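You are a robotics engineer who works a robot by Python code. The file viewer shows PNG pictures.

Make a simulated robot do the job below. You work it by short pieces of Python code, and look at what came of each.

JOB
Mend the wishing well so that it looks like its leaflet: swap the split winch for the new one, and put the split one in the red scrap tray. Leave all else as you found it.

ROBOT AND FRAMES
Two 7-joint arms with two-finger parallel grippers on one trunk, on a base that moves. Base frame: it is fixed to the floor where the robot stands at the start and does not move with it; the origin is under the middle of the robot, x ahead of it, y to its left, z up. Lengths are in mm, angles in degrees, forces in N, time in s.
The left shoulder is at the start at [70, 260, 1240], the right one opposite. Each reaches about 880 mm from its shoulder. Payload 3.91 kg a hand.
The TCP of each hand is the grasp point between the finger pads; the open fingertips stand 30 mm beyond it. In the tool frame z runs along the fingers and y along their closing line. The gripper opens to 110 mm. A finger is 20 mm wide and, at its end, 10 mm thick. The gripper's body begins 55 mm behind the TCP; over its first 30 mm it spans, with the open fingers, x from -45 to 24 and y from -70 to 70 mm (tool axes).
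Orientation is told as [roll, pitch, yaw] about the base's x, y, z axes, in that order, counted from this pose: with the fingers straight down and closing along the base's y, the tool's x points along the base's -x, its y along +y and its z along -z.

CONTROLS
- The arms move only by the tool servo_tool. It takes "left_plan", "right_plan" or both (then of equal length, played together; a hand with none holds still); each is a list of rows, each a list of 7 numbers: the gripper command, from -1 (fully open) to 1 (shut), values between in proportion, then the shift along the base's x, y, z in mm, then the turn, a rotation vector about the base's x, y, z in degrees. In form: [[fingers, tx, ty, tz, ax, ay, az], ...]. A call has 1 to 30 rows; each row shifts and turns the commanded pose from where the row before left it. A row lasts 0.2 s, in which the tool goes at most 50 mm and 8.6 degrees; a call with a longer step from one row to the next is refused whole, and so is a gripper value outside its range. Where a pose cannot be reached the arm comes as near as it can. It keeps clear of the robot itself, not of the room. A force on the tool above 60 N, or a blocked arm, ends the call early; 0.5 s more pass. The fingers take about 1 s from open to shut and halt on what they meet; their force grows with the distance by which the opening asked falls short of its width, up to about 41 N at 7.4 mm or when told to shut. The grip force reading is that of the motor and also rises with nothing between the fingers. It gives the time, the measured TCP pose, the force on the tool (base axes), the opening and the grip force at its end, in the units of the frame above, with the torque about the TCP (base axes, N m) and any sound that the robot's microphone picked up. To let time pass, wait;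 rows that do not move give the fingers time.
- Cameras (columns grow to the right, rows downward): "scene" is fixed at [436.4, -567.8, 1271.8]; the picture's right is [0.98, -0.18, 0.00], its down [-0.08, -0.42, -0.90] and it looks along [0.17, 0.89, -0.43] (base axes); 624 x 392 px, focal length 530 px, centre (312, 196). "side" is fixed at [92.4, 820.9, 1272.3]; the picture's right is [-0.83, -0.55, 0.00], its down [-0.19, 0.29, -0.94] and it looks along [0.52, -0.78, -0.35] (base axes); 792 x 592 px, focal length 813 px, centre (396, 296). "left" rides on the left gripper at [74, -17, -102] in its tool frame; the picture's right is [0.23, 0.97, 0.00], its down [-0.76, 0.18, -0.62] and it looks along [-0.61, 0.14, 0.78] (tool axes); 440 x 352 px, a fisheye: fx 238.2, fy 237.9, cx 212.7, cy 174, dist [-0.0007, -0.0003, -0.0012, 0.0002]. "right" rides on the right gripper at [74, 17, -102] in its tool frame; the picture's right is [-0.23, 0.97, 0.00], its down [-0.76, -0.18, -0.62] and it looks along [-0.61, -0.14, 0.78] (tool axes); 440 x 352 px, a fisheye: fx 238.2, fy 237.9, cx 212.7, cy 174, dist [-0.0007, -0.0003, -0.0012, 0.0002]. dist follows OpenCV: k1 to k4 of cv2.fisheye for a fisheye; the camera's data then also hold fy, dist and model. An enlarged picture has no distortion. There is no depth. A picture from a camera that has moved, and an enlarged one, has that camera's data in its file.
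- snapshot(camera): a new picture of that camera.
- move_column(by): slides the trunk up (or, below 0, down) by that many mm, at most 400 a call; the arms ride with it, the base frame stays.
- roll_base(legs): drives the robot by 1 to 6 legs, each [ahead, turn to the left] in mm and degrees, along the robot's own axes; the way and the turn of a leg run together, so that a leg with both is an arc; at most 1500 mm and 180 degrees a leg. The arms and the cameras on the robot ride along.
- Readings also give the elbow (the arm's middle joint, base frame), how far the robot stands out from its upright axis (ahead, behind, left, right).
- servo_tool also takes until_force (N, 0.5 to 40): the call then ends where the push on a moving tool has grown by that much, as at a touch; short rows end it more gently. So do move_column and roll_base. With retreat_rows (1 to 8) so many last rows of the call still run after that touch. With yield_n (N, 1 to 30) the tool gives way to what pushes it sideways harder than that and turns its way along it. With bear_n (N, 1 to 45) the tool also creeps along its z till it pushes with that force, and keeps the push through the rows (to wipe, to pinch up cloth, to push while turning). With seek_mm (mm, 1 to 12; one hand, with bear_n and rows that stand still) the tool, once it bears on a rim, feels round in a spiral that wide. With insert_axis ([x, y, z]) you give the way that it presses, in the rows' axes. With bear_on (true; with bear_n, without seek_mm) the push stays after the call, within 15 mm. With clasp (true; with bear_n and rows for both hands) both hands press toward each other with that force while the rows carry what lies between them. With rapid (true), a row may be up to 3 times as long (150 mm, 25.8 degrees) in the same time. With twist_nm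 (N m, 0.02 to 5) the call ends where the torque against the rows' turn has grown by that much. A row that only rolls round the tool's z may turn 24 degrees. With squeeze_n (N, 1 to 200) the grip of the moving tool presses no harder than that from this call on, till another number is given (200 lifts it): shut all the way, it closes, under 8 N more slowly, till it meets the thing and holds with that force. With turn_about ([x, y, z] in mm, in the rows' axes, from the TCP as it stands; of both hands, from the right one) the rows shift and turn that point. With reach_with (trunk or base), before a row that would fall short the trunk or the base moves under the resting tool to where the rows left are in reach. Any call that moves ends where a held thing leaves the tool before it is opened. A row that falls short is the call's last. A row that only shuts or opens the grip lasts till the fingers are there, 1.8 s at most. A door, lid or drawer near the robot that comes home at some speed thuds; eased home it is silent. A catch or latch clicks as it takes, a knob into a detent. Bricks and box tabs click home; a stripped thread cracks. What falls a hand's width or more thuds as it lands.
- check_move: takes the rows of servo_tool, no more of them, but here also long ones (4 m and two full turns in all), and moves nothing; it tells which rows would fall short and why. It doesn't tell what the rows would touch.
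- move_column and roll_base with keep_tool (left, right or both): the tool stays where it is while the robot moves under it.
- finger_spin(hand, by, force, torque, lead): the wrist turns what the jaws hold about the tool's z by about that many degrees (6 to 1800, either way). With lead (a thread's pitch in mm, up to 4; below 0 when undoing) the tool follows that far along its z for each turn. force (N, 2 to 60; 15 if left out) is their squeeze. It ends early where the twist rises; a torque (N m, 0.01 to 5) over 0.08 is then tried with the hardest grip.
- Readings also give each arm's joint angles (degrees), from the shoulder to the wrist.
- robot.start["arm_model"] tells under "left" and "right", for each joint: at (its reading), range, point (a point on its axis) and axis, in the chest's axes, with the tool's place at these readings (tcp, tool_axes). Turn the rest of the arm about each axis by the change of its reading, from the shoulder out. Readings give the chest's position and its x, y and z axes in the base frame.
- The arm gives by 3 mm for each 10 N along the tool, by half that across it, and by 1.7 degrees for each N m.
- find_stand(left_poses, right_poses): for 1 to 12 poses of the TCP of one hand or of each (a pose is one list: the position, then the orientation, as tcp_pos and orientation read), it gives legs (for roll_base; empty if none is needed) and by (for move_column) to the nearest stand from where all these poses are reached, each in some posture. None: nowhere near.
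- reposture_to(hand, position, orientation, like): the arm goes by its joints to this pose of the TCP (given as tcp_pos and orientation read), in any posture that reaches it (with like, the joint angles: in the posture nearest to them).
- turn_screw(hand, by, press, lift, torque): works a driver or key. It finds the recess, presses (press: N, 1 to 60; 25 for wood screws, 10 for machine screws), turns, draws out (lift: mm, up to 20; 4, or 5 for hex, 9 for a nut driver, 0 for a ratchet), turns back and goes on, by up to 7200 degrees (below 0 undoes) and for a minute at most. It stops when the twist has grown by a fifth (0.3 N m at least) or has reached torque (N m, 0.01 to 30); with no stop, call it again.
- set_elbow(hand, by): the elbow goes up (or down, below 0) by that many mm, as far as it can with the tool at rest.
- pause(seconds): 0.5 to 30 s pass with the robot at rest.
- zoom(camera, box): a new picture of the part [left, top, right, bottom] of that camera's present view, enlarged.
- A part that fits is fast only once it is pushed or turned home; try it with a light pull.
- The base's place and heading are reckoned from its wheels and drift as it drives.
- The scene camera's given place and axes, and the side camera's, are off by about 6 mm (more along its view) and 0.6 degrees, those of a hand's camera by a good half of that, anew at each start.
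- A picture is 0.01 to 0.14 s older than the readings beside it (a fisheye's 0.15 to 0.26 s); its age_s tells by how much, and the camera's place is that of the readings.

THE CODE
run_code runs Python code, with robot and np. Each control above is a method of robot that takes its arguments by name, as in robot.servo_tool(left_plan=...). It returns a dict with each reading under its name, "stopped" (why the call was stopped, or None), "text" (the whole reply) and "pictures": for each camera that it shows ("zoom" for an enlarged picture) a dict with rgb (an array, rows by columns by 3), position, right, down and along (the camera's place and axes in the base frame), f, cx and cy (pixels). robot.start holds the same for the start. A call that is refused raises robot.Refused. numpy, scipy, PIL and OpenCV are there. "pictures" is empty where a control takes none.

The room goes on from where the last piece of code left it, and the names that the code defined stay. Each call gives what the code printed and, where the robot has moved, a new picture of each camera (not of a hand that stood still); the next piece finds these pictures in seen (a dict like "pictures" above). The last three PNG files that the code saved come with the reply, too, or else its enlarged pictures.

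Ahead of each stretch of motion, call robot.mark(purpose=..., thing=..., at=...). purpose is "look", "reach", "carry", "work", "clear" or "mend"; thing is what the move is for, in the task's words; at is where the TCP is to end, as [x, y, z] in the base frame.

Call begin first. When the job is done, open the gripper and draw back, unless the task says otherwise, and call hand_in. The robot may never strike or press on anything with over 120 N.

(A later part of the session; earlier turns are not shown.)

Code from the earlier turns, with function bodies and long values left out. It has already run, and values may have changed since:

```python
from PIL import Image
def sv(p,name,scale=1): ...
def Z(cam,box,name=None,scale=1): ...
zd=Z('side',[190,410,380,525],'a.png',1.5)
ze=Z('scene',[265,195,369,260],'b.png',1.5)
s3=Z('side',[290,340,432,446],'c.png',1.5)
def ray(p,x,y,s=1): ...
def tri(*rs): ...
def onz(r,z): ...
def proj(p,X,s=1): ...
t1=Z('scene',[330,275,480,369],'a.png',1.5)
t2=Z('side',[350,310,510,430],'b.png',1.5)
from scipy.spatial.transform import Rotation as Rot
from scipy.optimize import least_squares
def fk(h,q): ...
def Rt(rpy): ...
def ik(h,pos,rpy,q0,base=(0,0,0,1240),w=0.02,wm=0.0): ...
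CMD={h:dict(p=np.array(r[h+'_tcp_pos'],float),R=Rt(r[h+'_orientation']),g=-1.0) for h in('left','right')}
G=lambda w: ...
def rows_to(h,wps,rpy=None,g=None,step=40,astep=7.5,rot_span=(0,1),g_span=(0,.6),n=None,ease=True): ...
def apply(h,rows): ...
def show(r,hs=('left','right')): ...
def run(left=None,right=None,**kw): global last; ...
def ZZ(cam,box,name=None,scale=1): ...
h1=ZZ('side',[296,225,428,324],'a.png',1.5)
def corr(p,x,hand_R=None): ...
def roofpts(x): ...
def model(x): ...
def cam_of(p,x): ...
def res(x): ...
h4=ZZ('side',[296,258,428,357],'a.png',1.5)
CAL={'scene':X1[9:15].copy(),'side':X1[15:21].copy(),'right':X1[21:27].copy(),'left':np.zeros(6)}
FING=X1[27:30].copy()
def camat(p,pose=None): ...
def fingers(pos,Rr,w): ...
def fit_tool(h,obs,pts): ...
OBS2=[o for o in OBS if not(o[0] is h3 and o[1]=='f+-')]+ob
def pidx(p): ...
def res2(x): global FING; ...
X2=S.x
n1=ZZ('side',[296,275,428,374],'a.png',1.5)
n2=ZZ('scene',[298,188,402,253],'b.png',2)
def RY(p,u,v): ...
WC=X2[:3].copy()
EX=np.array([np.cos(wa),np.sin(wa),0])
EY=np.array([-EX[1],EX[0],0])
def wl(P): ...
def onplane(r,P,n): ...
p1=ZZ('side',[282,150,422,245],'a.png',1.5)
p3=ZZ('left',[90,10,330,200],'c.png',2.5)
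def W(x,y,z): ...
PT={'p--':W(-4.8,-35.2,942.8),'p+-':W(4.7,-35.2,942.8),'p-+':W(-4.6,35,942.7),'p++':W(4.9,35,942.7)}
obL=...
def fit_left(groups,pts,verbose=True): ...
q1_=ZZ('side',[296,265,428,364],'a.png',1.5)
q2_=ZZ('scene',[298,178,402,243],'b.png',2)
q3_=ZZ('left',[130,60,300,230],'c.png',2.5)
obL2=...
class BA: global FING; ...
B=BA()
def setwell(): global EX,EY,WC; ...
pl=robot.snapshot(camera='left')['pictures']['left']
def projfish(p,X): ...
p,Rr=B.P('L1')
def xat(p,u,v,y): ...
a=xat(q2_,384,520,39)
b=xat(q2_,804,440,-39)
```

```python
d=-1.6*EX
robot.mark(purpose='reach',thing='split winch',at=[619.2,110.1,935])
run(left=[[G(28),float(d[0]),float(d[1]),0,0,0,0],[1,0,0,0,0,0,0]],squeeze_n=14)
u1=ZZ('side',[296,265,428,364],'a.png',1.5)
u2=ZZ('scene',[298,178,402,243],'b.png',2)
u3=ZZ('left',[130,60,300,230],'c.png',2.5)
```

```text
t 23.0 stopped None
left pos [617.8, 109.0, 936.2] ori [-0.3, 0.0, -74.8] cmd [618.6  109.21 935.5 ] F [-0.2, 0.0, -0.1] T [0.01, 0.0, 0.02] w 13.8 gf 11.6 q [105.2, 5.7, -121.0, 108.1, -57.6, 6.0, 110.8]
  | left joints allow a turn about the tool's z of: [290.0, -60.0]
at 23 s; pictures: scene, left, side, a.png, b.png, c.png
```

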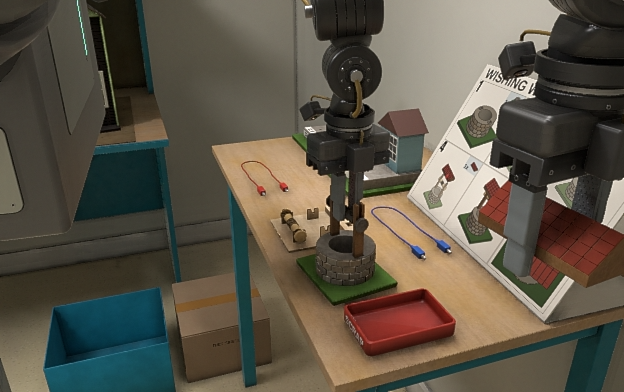

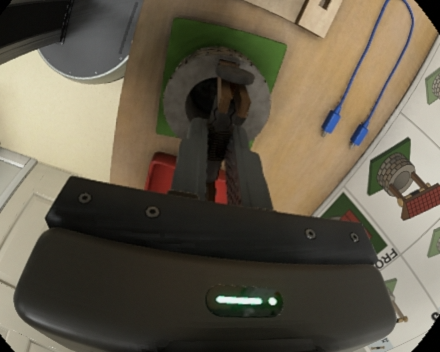

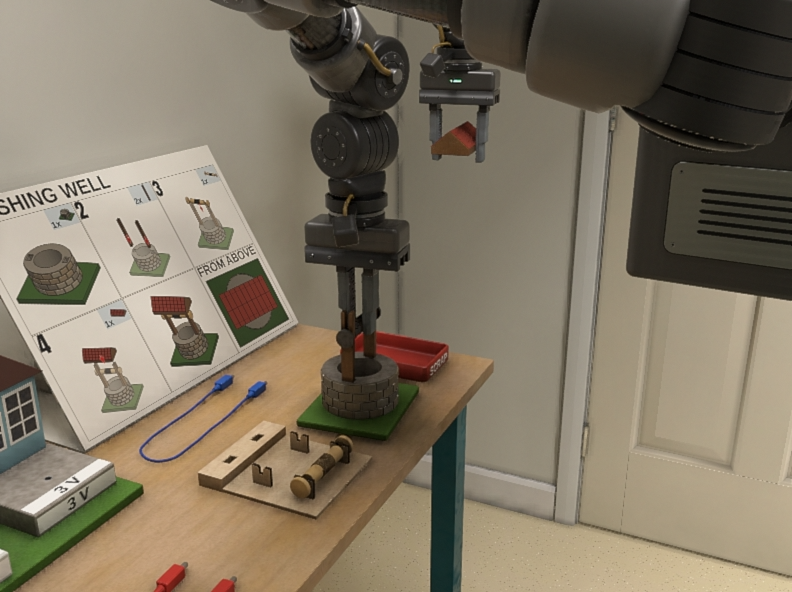

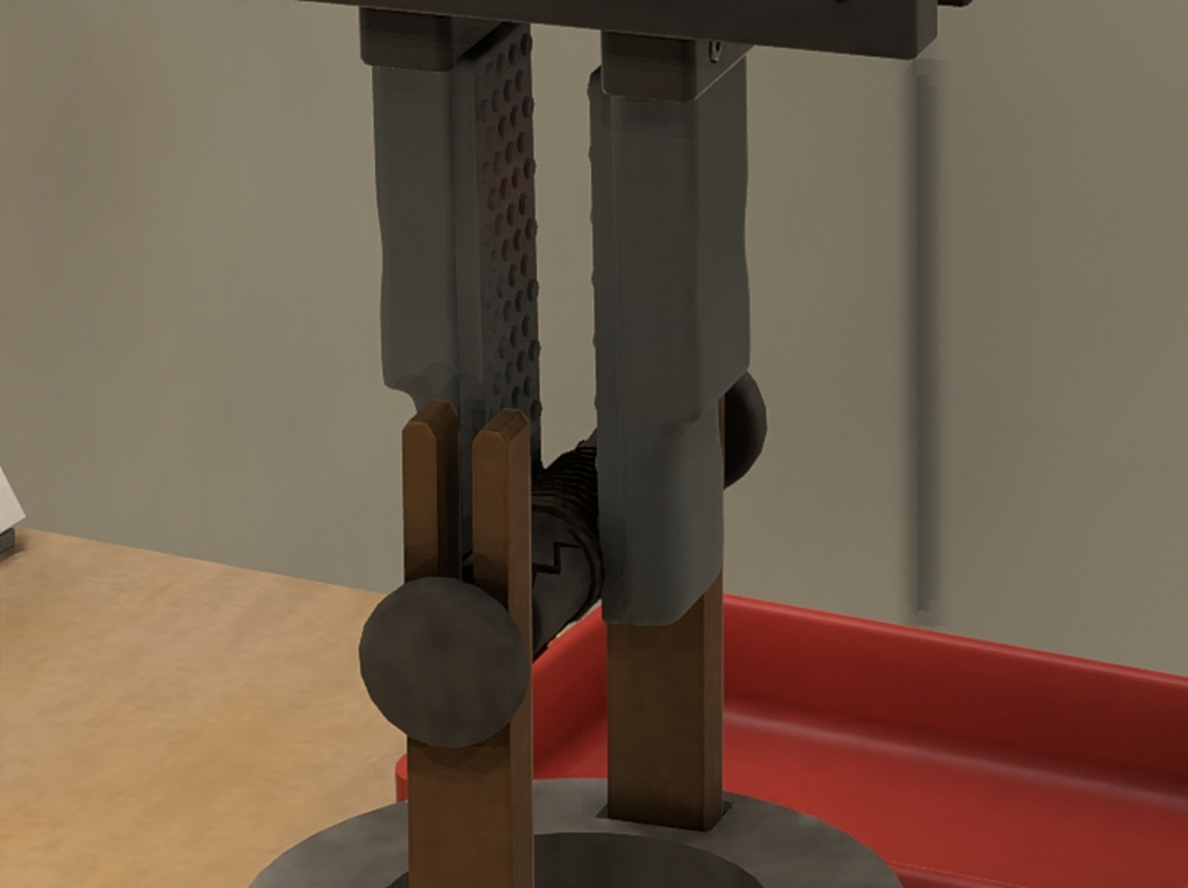

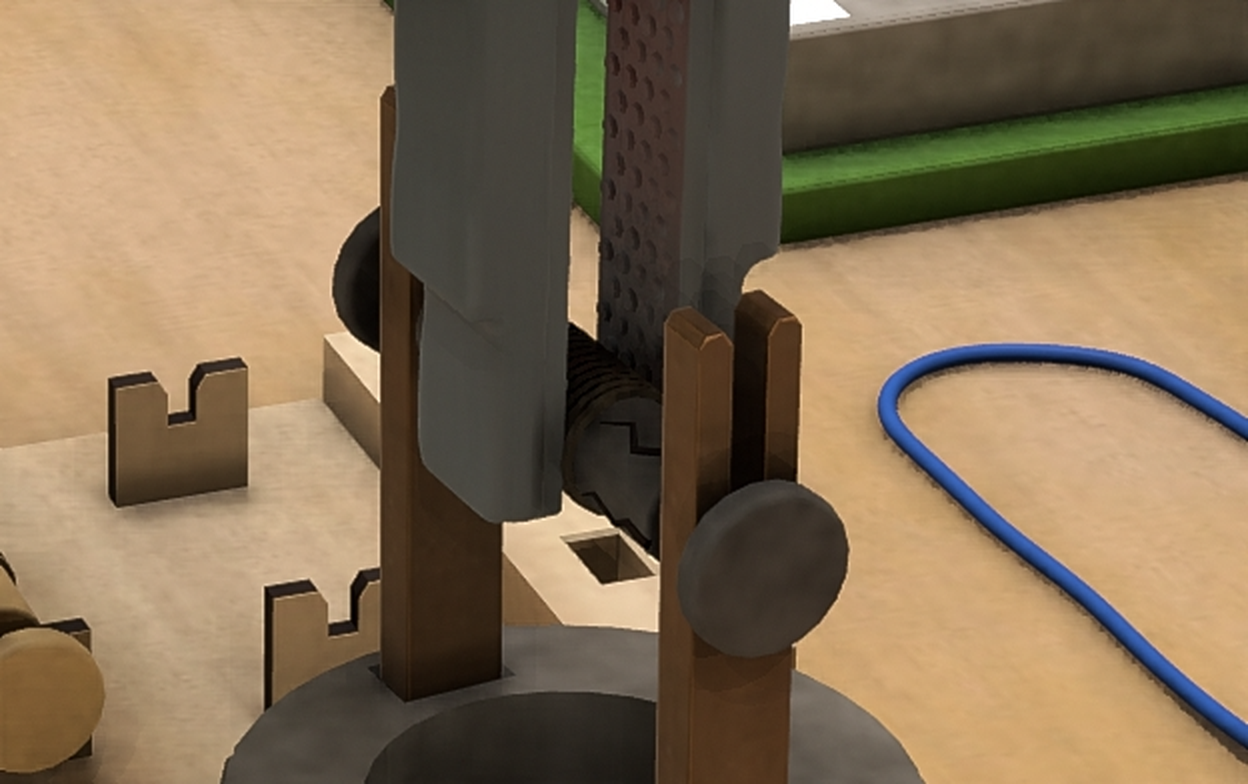

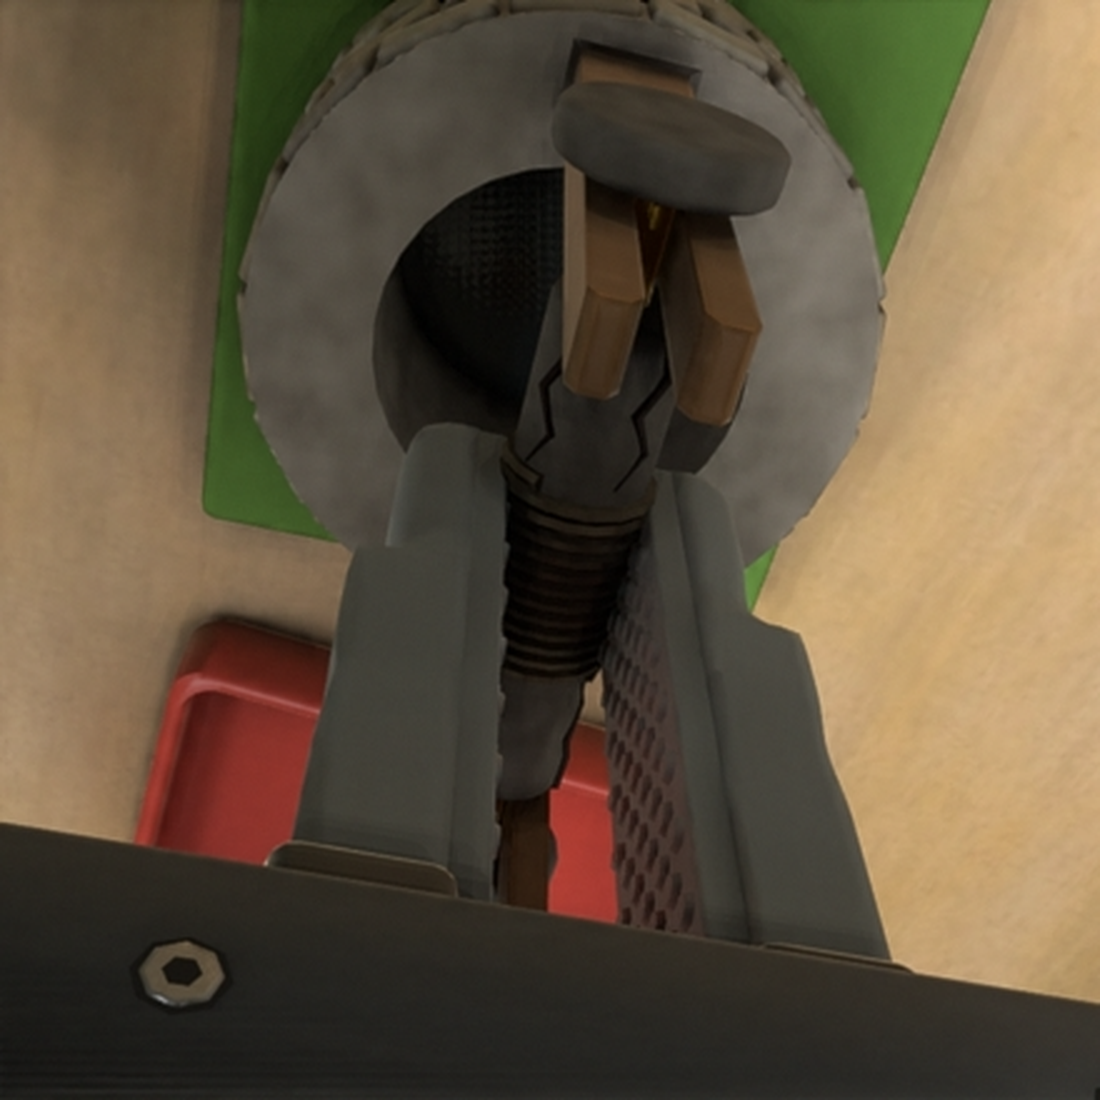

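```python
d=0.5*EX
robot.mark(purpose='work',thing='split winch',at=[619,110,982])
rows=[[1,float(d[0]),float(d[1]),2,0,0,0]]+[[1,0,0,z_,0,0,0] for z_ in (4,5,5,5,5,5,5,5,5)]
run(left=rows,until_force=5)
v1=ZZ('side',[296,265,428,364],'a.png',1.5)
v2=ZZ('scene',[298,165,402,230],'b.png',2)
v3=ZZ('left',[130,60,300,230],'c.png',2.5)
```

```text
t 25.4 stopped None
left pos [619.4, 109.8, 982.1] ori [-0.2, 0.0, -74.8] cmd [619.08 109.34 981.5 ] F [0.9, -0.2, -0.5] T [0.0, 0.02, 0.0] w 13.8 gf 12.8 q [110.2, 7.1, -117.5, 110.1, -60.0, 10.8, 112.0]
  | left joints allow a turn about the tool's z of: [290.0, -60.0]
at 25 s; pictures: scene, left, side, a.png, b.png, c.png
```

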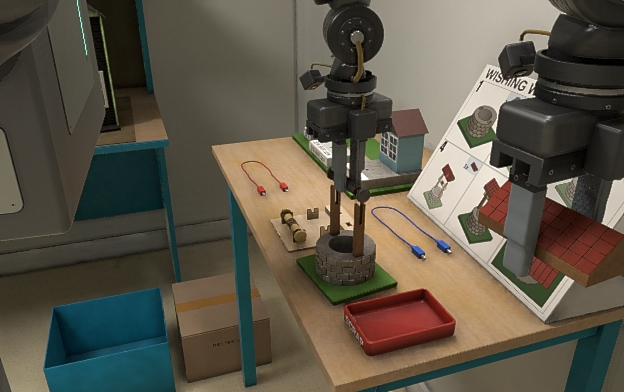

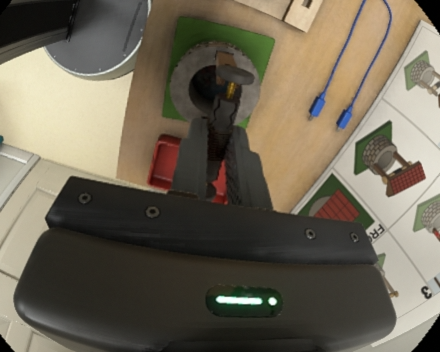

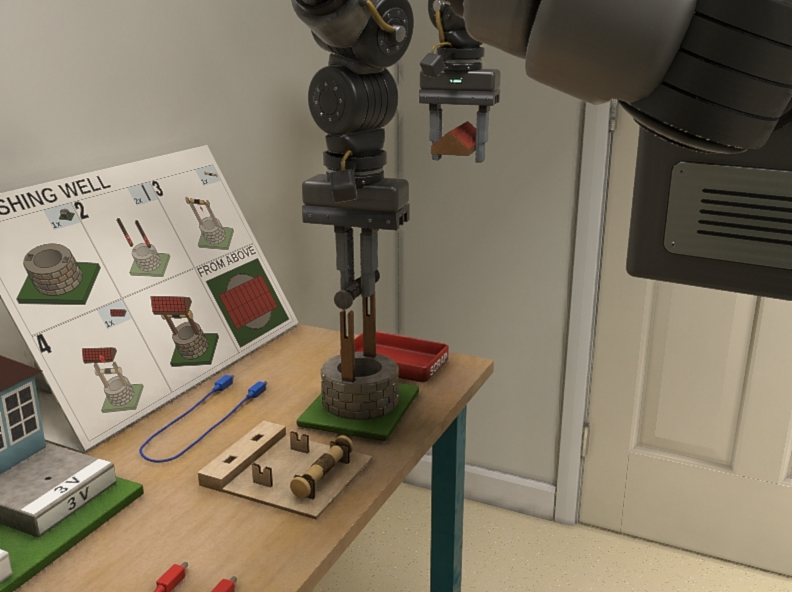

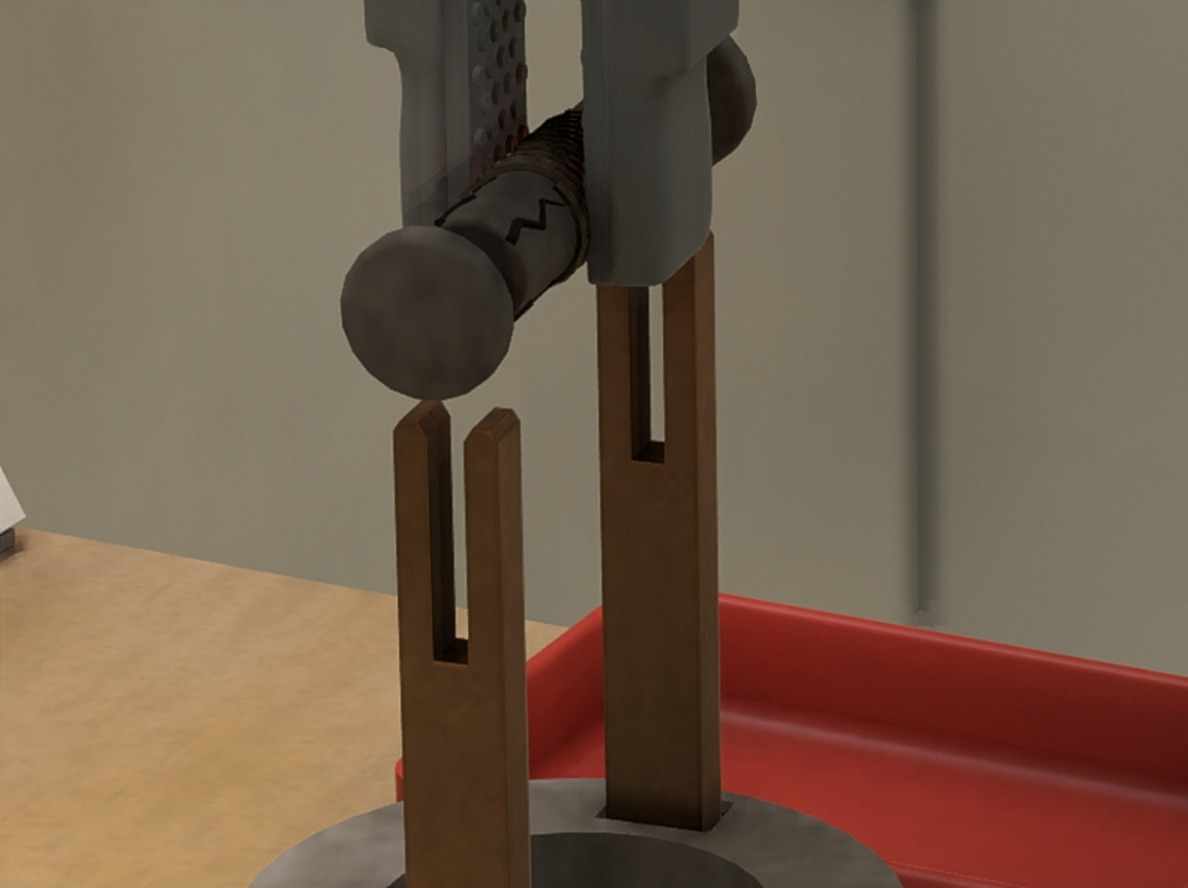

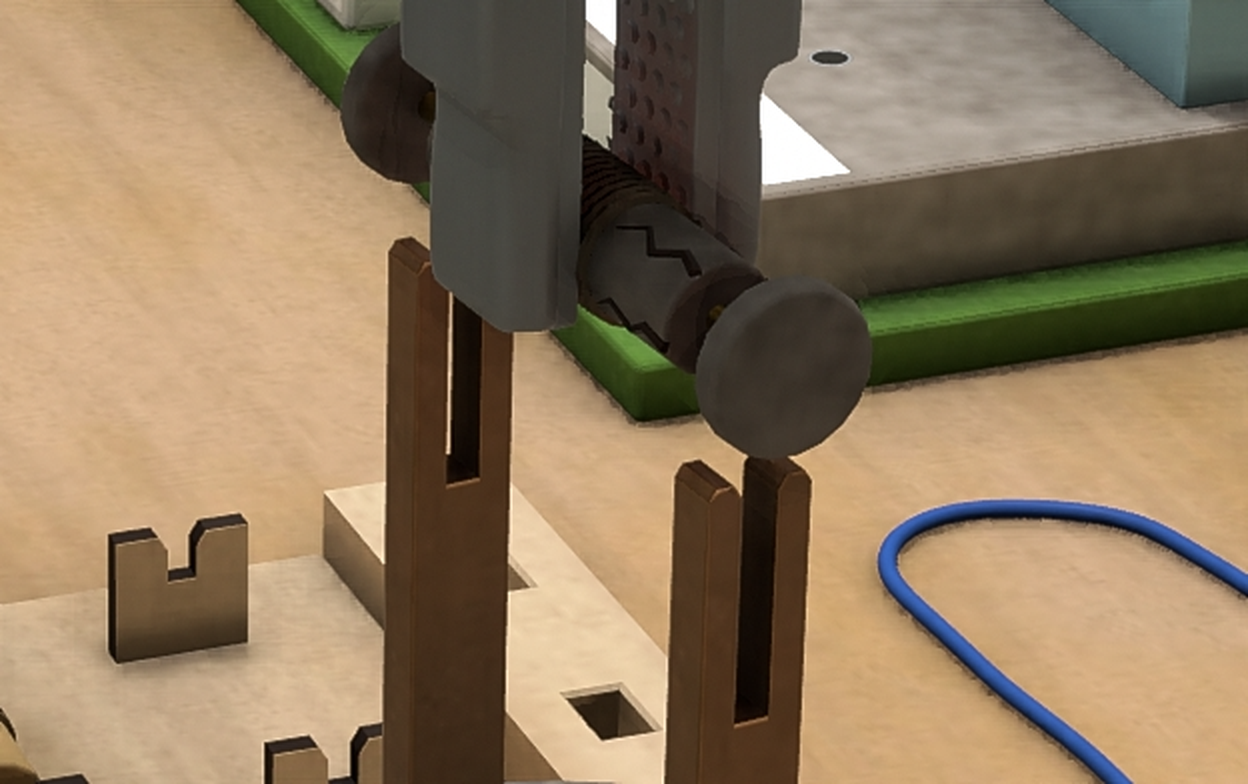

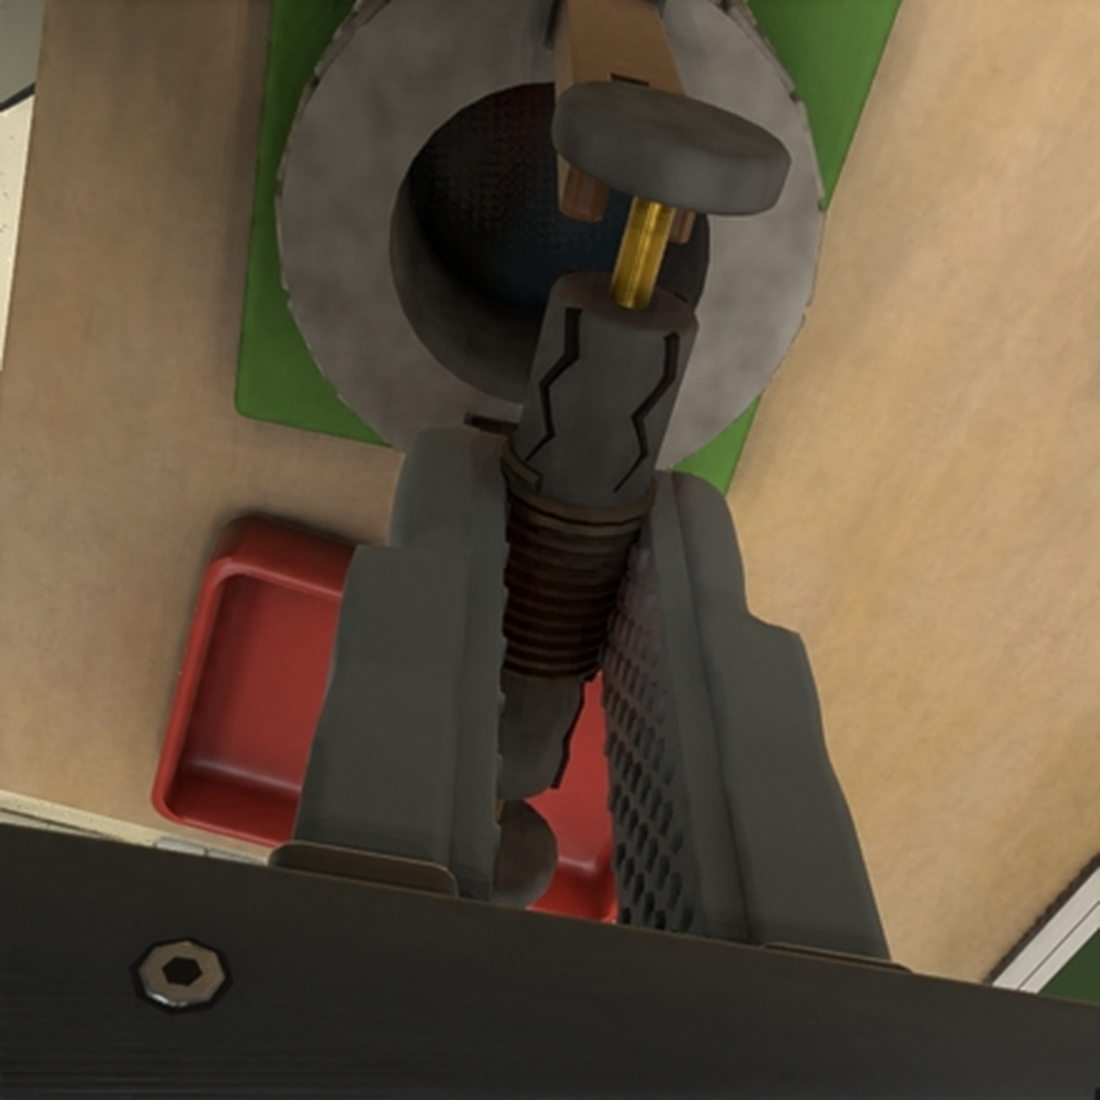

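```python
c1=tri(RY(t1,98,192),RY(t2,558,424))[0]; zt=c1[2]; print(c1)
C=np.array([onz(RY(t1,*px),zt) for px in [(84,188),(238,437),(796,295),(594,78)]]); print(C); TC=C.mean(0); print(TC,np.degrees(np.arctan2(*((C[2]+C[3]-C[0]-C[1])[[1,0]]))))
tg=np.array([TC[0],TC[1]-2,845.])
rows=rows_to('left',[[628,80,1000],[650,0,975],[tg[0],tg[1],900],tg],rpy=[0,0,-171],rot_span=(0.05,.78),step=36,astep=8.2)
p=CMD['left']['p'].copy();a=-74.75
for w in rows: p+=w[1:4];a+=w[6];print(p,round(a,1))
c=robot.check_move(left_plan=rows); print(len(rows),c['text'])
```

```text
[592.72   4.64 823.05]
[[590.69   7.23 823.05]
 [601.44 -77.36 823.05]
 [729.23 -57.47 823.05]
 [717.    25.01 823.05]]
[659.59 -25.65 823.05] 8.4349814075215
[620.68 104.22 986.35] -74.8
[622.72  97.62 992.12] -75.7
[625.15  89.61 997.44] -80.7
[ 627.94   80.19 1000.  ] -86.3
[631.19  68.74 999.32] -92.7
[634.92  55.01 997.13] -99.5
[638.95  39.92 993.45] -106.7
[642.99  24.75 988.41] -114.3
[646.72  11.09 982.33] -122.1
[649.79   0.67 975.58] -130.1
[652.37  -7.14 966.44] -138.1
[654.9  -14.49 953.15] -146.0
[657.08 -20.69 937.53] -153.9
[658.67 -25.12 921.38] -161.4
[659.5  -27.39 906.28] -168.7
[659.59 -27.65 893.14] -171.0
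[659.59 -27.65 880.99] -171.0
[659.59 -27.65 869.85] -171.0
[659.59 -27.65 859.99] -171.0
[659.59 -27.65 851.62] -171.0
[659.59 -27.65 845.  ] -171.0
21 every row is in reach
at 25 s; pictures: scene, side
```

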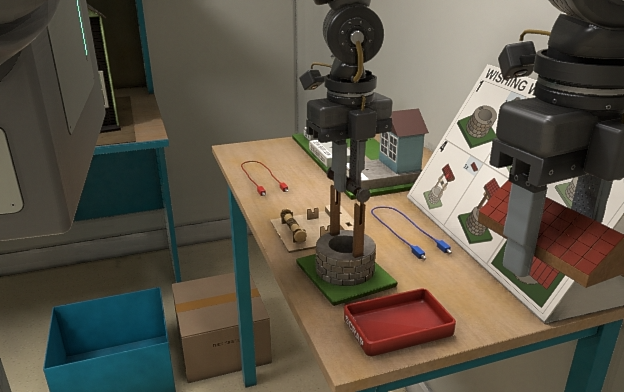

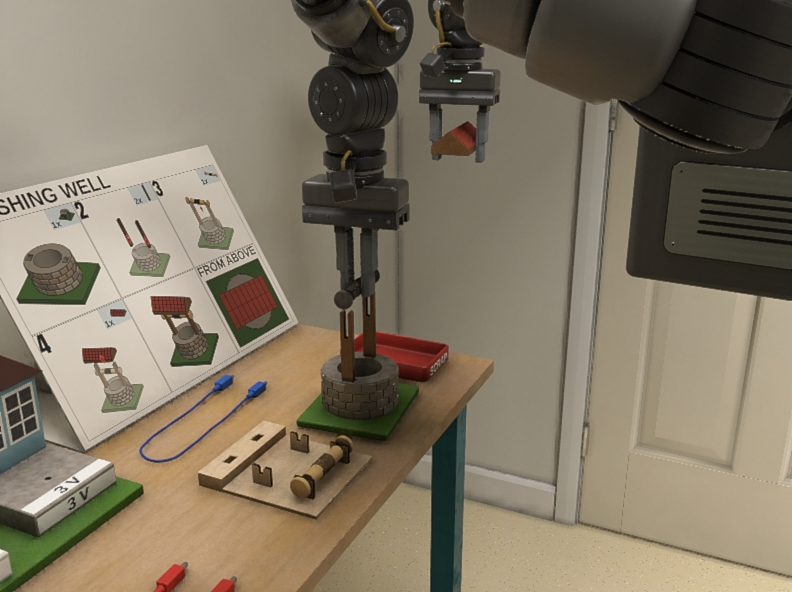

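```python
robot.mark(purpose='carry',thing='split winch',at=[659.6,-27.6,835])
run(left=rows)
print('winch axis z',wl(onplane(RY(v1,424,316),W(0,47,0),EY)))
w1=ZZ('scene',[330,255,480,360],'a.png',2)
w3=ZZ('left',[90,20,340,230],'c.png',2)
```

```text
t 30.0 stopped None
left pos [660.3, -28.5, 844.1] ori [-0.1, 0.0, -170.8] cmd [659.59 -27.65 845.  ] F [-0.2, -0.2, -0.4] T [0.0, 0.02, 0.05] w 13.8 gf 11.6 q [90.3, -16.5, -122.3, 71.7, -59.1, 10.0, 5.7]
  | left joints allow a turn about the tool's z of: [190.0, -180.0]
winch axis z [ -0.36  47.   959.66]
at 30 s; pictures: scene, left, side, a.png, c.png
```

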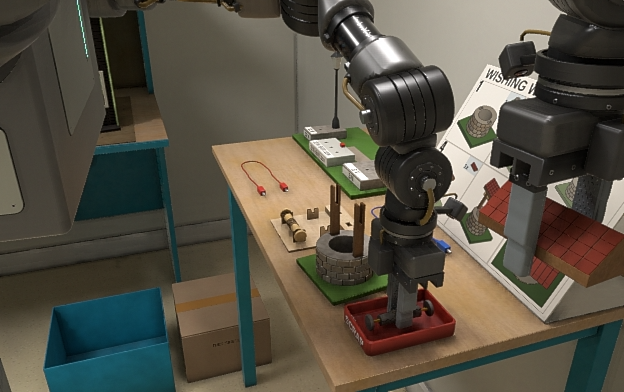

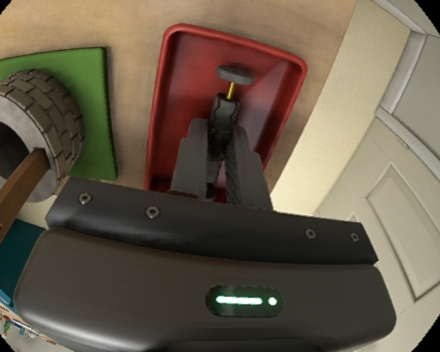

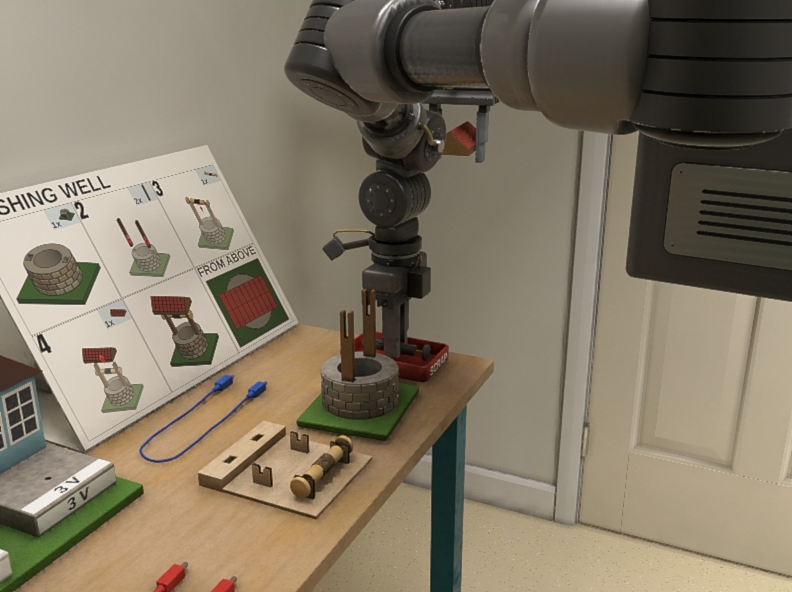

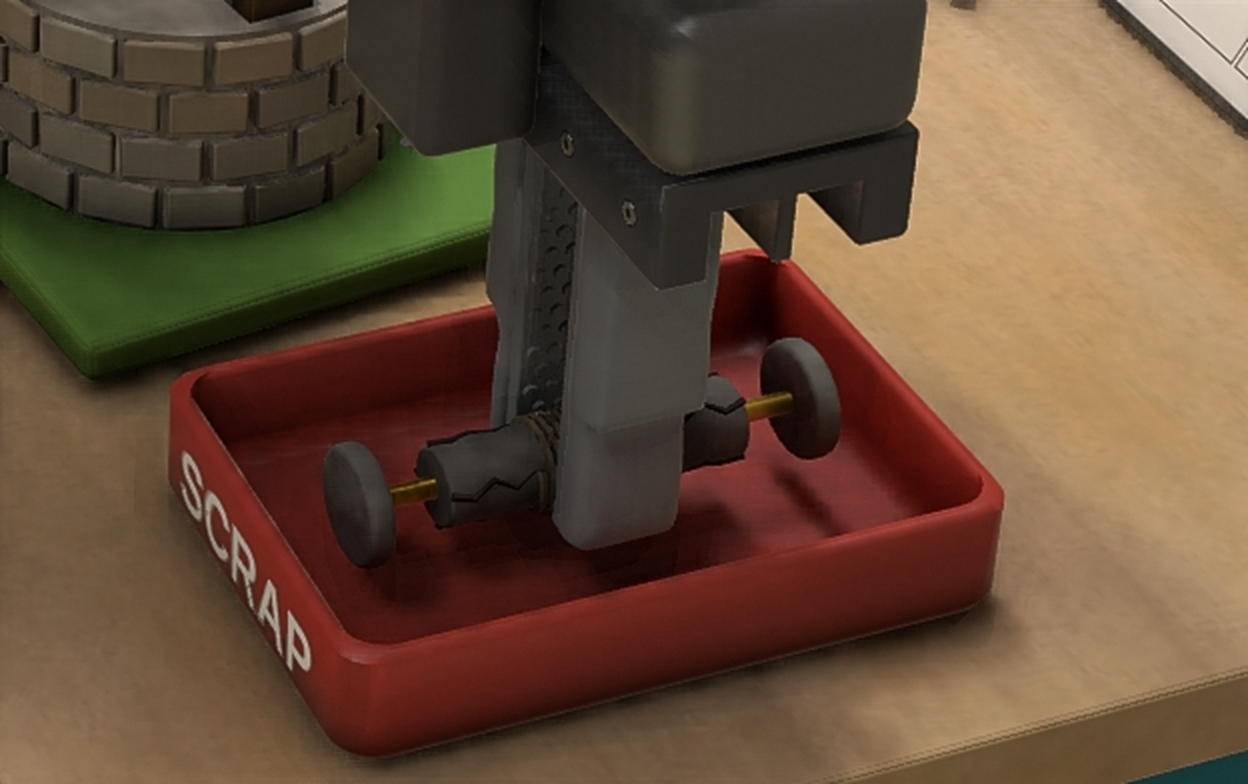

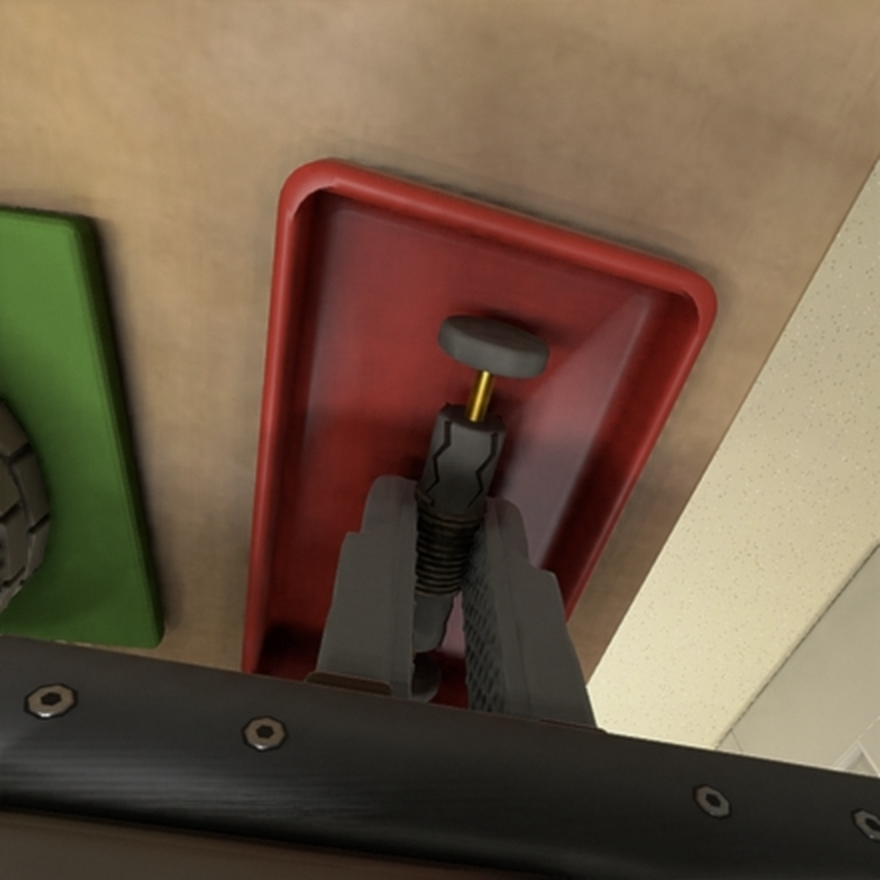

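```python
robot.mark(purpose='carry',thing='split winch',at=[659.6,-27.6,834])
run(left=[[1,0,0,z_,0,0,0] for z_ in (-4,-3,-2,-1.5,-1.5,-1.5,-1.5)],until_force=2.5)
x1=ZZ('side',[265,420,397,519],'a.png',1.5)
x2=ZZ('scene',[250,195,354,260],'b.png',2)
x3=ZZ('scene',[345,280,460,355],'c.png',1.5)
```

```text
t 31.3 stopped stopped in row 4 (left hand): the force on the tool changed by as much as was asked; the commanded pose now lies on the row's line, as far along as the tool got
left pos [658.0, -28.8, 837.6] ori [-0.1, 0.1, -170.8] cmd [658.  -28.8 837.6] F [-0.4, 0.5, -0.3] T [-0.01, -0.02, 0.0] w 13.8 gf 12.7 q [89.9, -16.5, -122.9, 71.7, -58.6, 9.7, 5.9]
  | left joints allow a turn about the tool's z of: [190.0, -180.0]
  | stopped in row 4 (left hand): the force on the tool changed by as much as was asked; the commanded pose now lies on the row's line, as far along as the tool got
at 31 s; pictures: scene, left, side, a.png, b.png, c.png
```

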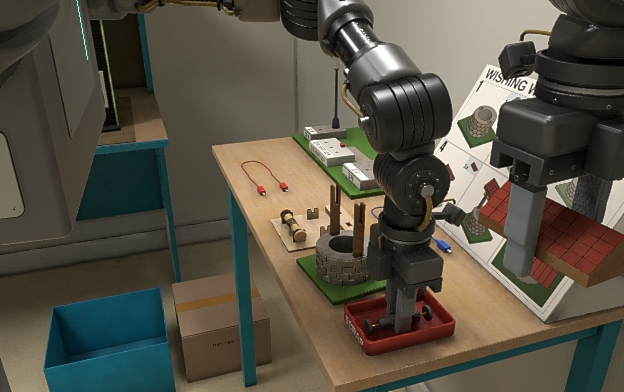

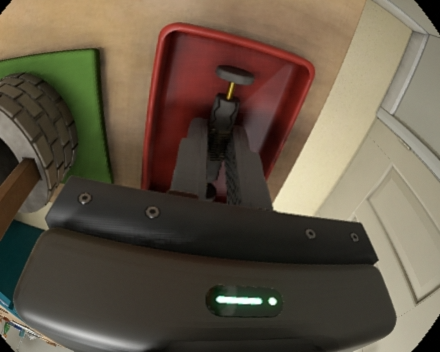

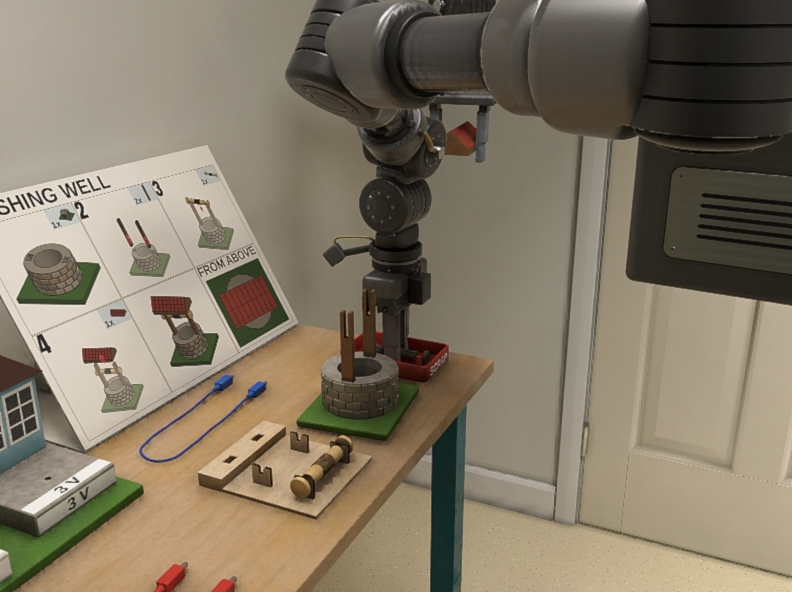

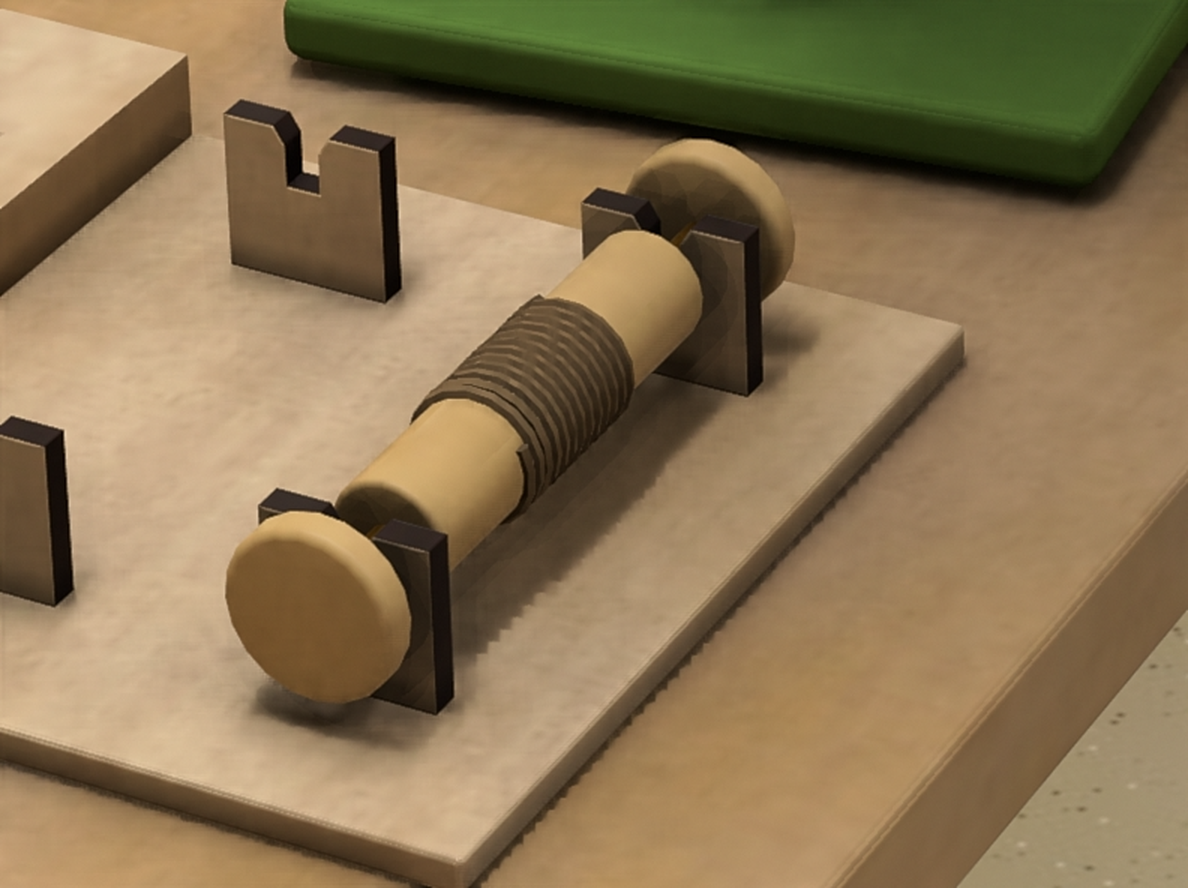

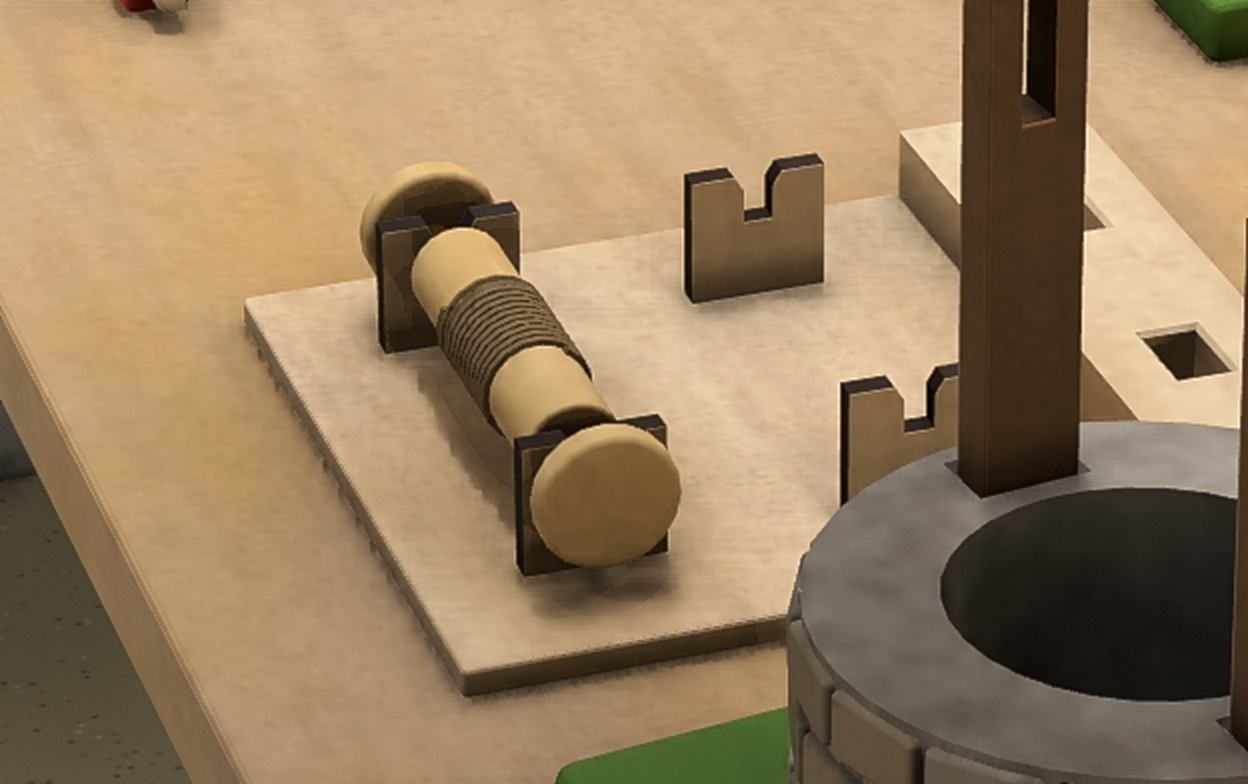

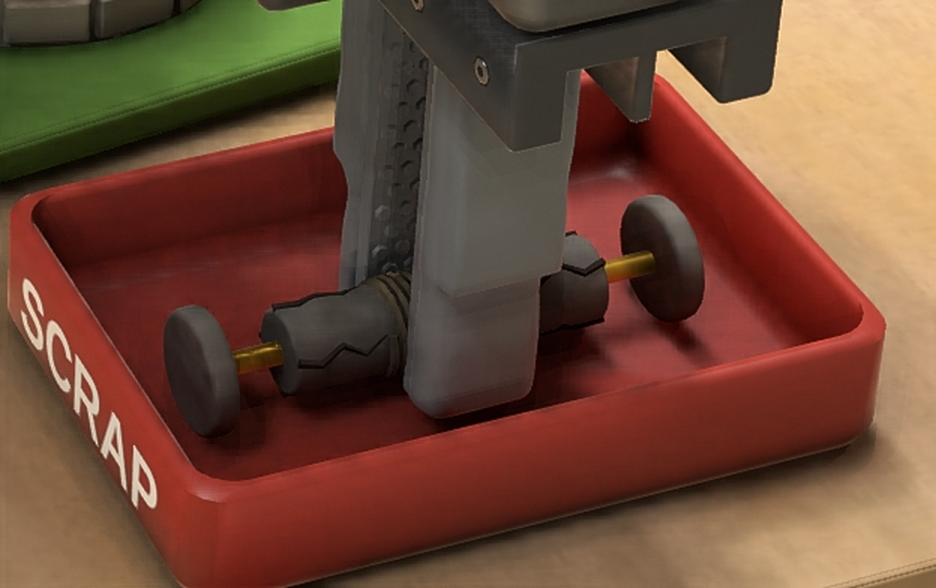

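```python
Fk={}
for nm,a,b in [('+y -x+y',(429,541),(377,222)),('+y -x-y',(447,532),(383,234)),('-y -x+y',(743,238),(514,438)),('-y -x-y',(759,224),(522,450)),('-y +x-y',(597,188),(666,425)),('+y +x-y',(275,489),(519,213))]:
    Fk[nm],e=tri(RY(x1,*a),RY(x2,*b)); print(nm,Fk[nm],e)
dv=(Fk['+y -x+y']+Fk['+y -x-y']+Fk['+y +x-y'])-(Fk['-y -x+y']+Fk['-y -x-y']+Fk['-y +x-y']); na=np.degrees(np.arctan2(-dv[0],dv[1])); print('angle',na,np.linalg.norm(dv)/3)
D1,e=tri(RY(x1,312,609),RY(x2,423,221));print(D1,e)
D2,e=tri(RY(x1,716,219),RY(x2,610,499));print(D2,e)
NX=np.array([np.cos(np.radians(na)),np.sin(np.radians(na)),0]);NY=np.array([-NX[1],NX[0],0])
Cf=(Fk['+y -x-y']+Fk['+y +x-y']+Fk['-y -x-y']+Fk['-y +x-y'])/4+1.5*NY; print('fork centre',Cf)
for yy in (46,47,48):
    a=onplane(RY(x1,312,609),Cf+yy*NY,NY); b=onplane(RY(x2,610,499),Cf-yy*NY,NY); print(yy,(a-Cf)@NX,a[2],(b-Cf)@NX,b[2])
# along-axis place from the left camera's earlier picture
for nm,px,z_ in (('drum end',(602,52),820),('disc in',(584,97),820),('disc out',(579,121),820),('fork',(592,76),826)): 
    a=onz(ray(camat(p3,B.P('L0')),*px,2.5),z_); print(nm,(a-Cf)@NX,(a-Cf)@NY)
```

```text
+y -x+y [543.54 293.4  826.44] [0.3, 0.3]
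+y -x-y [543.87 290.14 825.84] [0.1, 0.1]
-y -x+y [553.73 222.55 826.02] [0.2, 0.2]
-y -x-y [554.24 218.82 825.96] [0.1, 0.1]
-y +x-y [575.8  222.39 825.73] [0.0, 0.0]
+y +x-y [565.53 293.64 825.57] [0.1, 0.1]
angle 8.221250510706222 71.87886057542558
[551.93 303.77 820.49] [0.2, 0.2]
[565.74 212.53 819.97] [0.1, 0.1]
fork centre [559.65 257.73 825.77]
46 -0.4351292548701964 820.0706847955427 -0.4893251023234681 820.2505669819593
47 -1.0949108463243977 820.8542404651557 -0.8031262826891644 820.8460191742719
48 -1.7546924377784698 821.6377961347687 -1.1169274630548292 821.4414713665842
drum end -0.018553047553697792 -28.842300163271464
disc in -1.7082990491471353 -40.16939841839831
disc out -1.2478868540056622 -45.950110053921215
fork -0.8364979661942036 -35.38802437191552
at 31 s; pictures: none, as the robot has not moved
```

```python
NW=np.array([558.9,258.1,820.2]); nyaw=-81.6
robot.mark(purpose='clear',thing='split winch',at=[658,-28,885])
p0=CMD['left']['p'].copy()
run(left=[[G(32),0,0,0,0,0,0],[G(32),0,0,6,0,0,0],[G(32),0,0,16,0,0,0],[G(32),0,0,26,0,0,0]])
rows=rows_to('left',[[655,-18,950],[632,55,1000],[592,175,1000],[561,252,930],[NW[0],NW[1],885],[NW[0],NW[1],842.5]],rpy=[0,0,nyaw],g=G(34),rot_span=(0.08,.75),step=42,astep=8.2)
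p=CMD['left']['p'].copy();a=-171
for w in rows: p+=w[1:4];a+=w[6];print(p,round(a,1))
c=robot.check_move(left_plan=rows); print(len(rows),c['text'])
if 'short' not in c['text']:
    robot.mark(purpose='reach',thing='new winch',at=[558.9,258.1,842.5])
    run(left=rows)
y1=ZZ('side',[265,405,397,504],'a.png',1.5)
y2=ZZ('scene',[245,185,349,250],'b.png',2)
y3=ZZ('left',[130,60,300,230],'c.png',2.5)
```

```text
t 33.0 stopped None
left pos [659.3, -25.0, 885.1] ori [0.1, 0.2, -170.9] cmd [658.  -28.8 885.6] F [0.0, -0.5, 0.7] T [-0.01, 0.04, 0.02] w 31.7 gf 0.0 q [95.2, -14.4, -118.7, 76.9, -61.7, 11.3, 7.9]
  | left joints allow a turn about the tool's z of: [190.0, -170.0]
[657.87 -28.32 899.39] -171.0
[657.36 -26.48 915.97] -171.0
[656.38 -22.94 933.77] -169.0
[654.94 -17.77 950.6 ] -163.3
[651.44  -6.25 967.71] -156.9
[644.97  14.37 985.01] -150.0
[636.85  39.9  997.48] -142.7
[ 628.8    64.94 1000.  ] -135.0
[ 620.04   92.18 1000.  ] -127.2
[ 610.58  121.2  1000.  ] -119.1
[ 601.02  149.64 1000.  ] -111.0
[ 591.96  175.11 1000.  ] -103.0
[582.44 199.59 992.47] -95.1
[572.8  223.17 974.48] -87.5
[565.16 241.56 952.25] -81.8
[561.09 251.74 930.97] -81.8
[559.59 256.08 909.59] -81.8
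[558.91 258.06 887.98] -81.8
[558.9  258.1  869.84] -81.8
[558.9  258.1  854.56] -81.8
[558.9 258.1 842.5] -81.8
21 every row is in reach
t 37.8 stopped None
left pos [559.8, 257.3, 840.5] ori [-0.1, -0.1, -81.9] cmd [558.9 258.1 842.5] F [-0.4, -0.9, 0.1] T [-0.02, -0.02, 0.0] w 36.2 gf 0.1 q [89.9, 30.1, -121.4, 119.3, -61.8, -14.7, 89.3]
  | left joints allow a turn about the tool's z of: [260.0, -80.0]
at 38 s; pictures: scene, left, side, a.png, b.png, c.png
```

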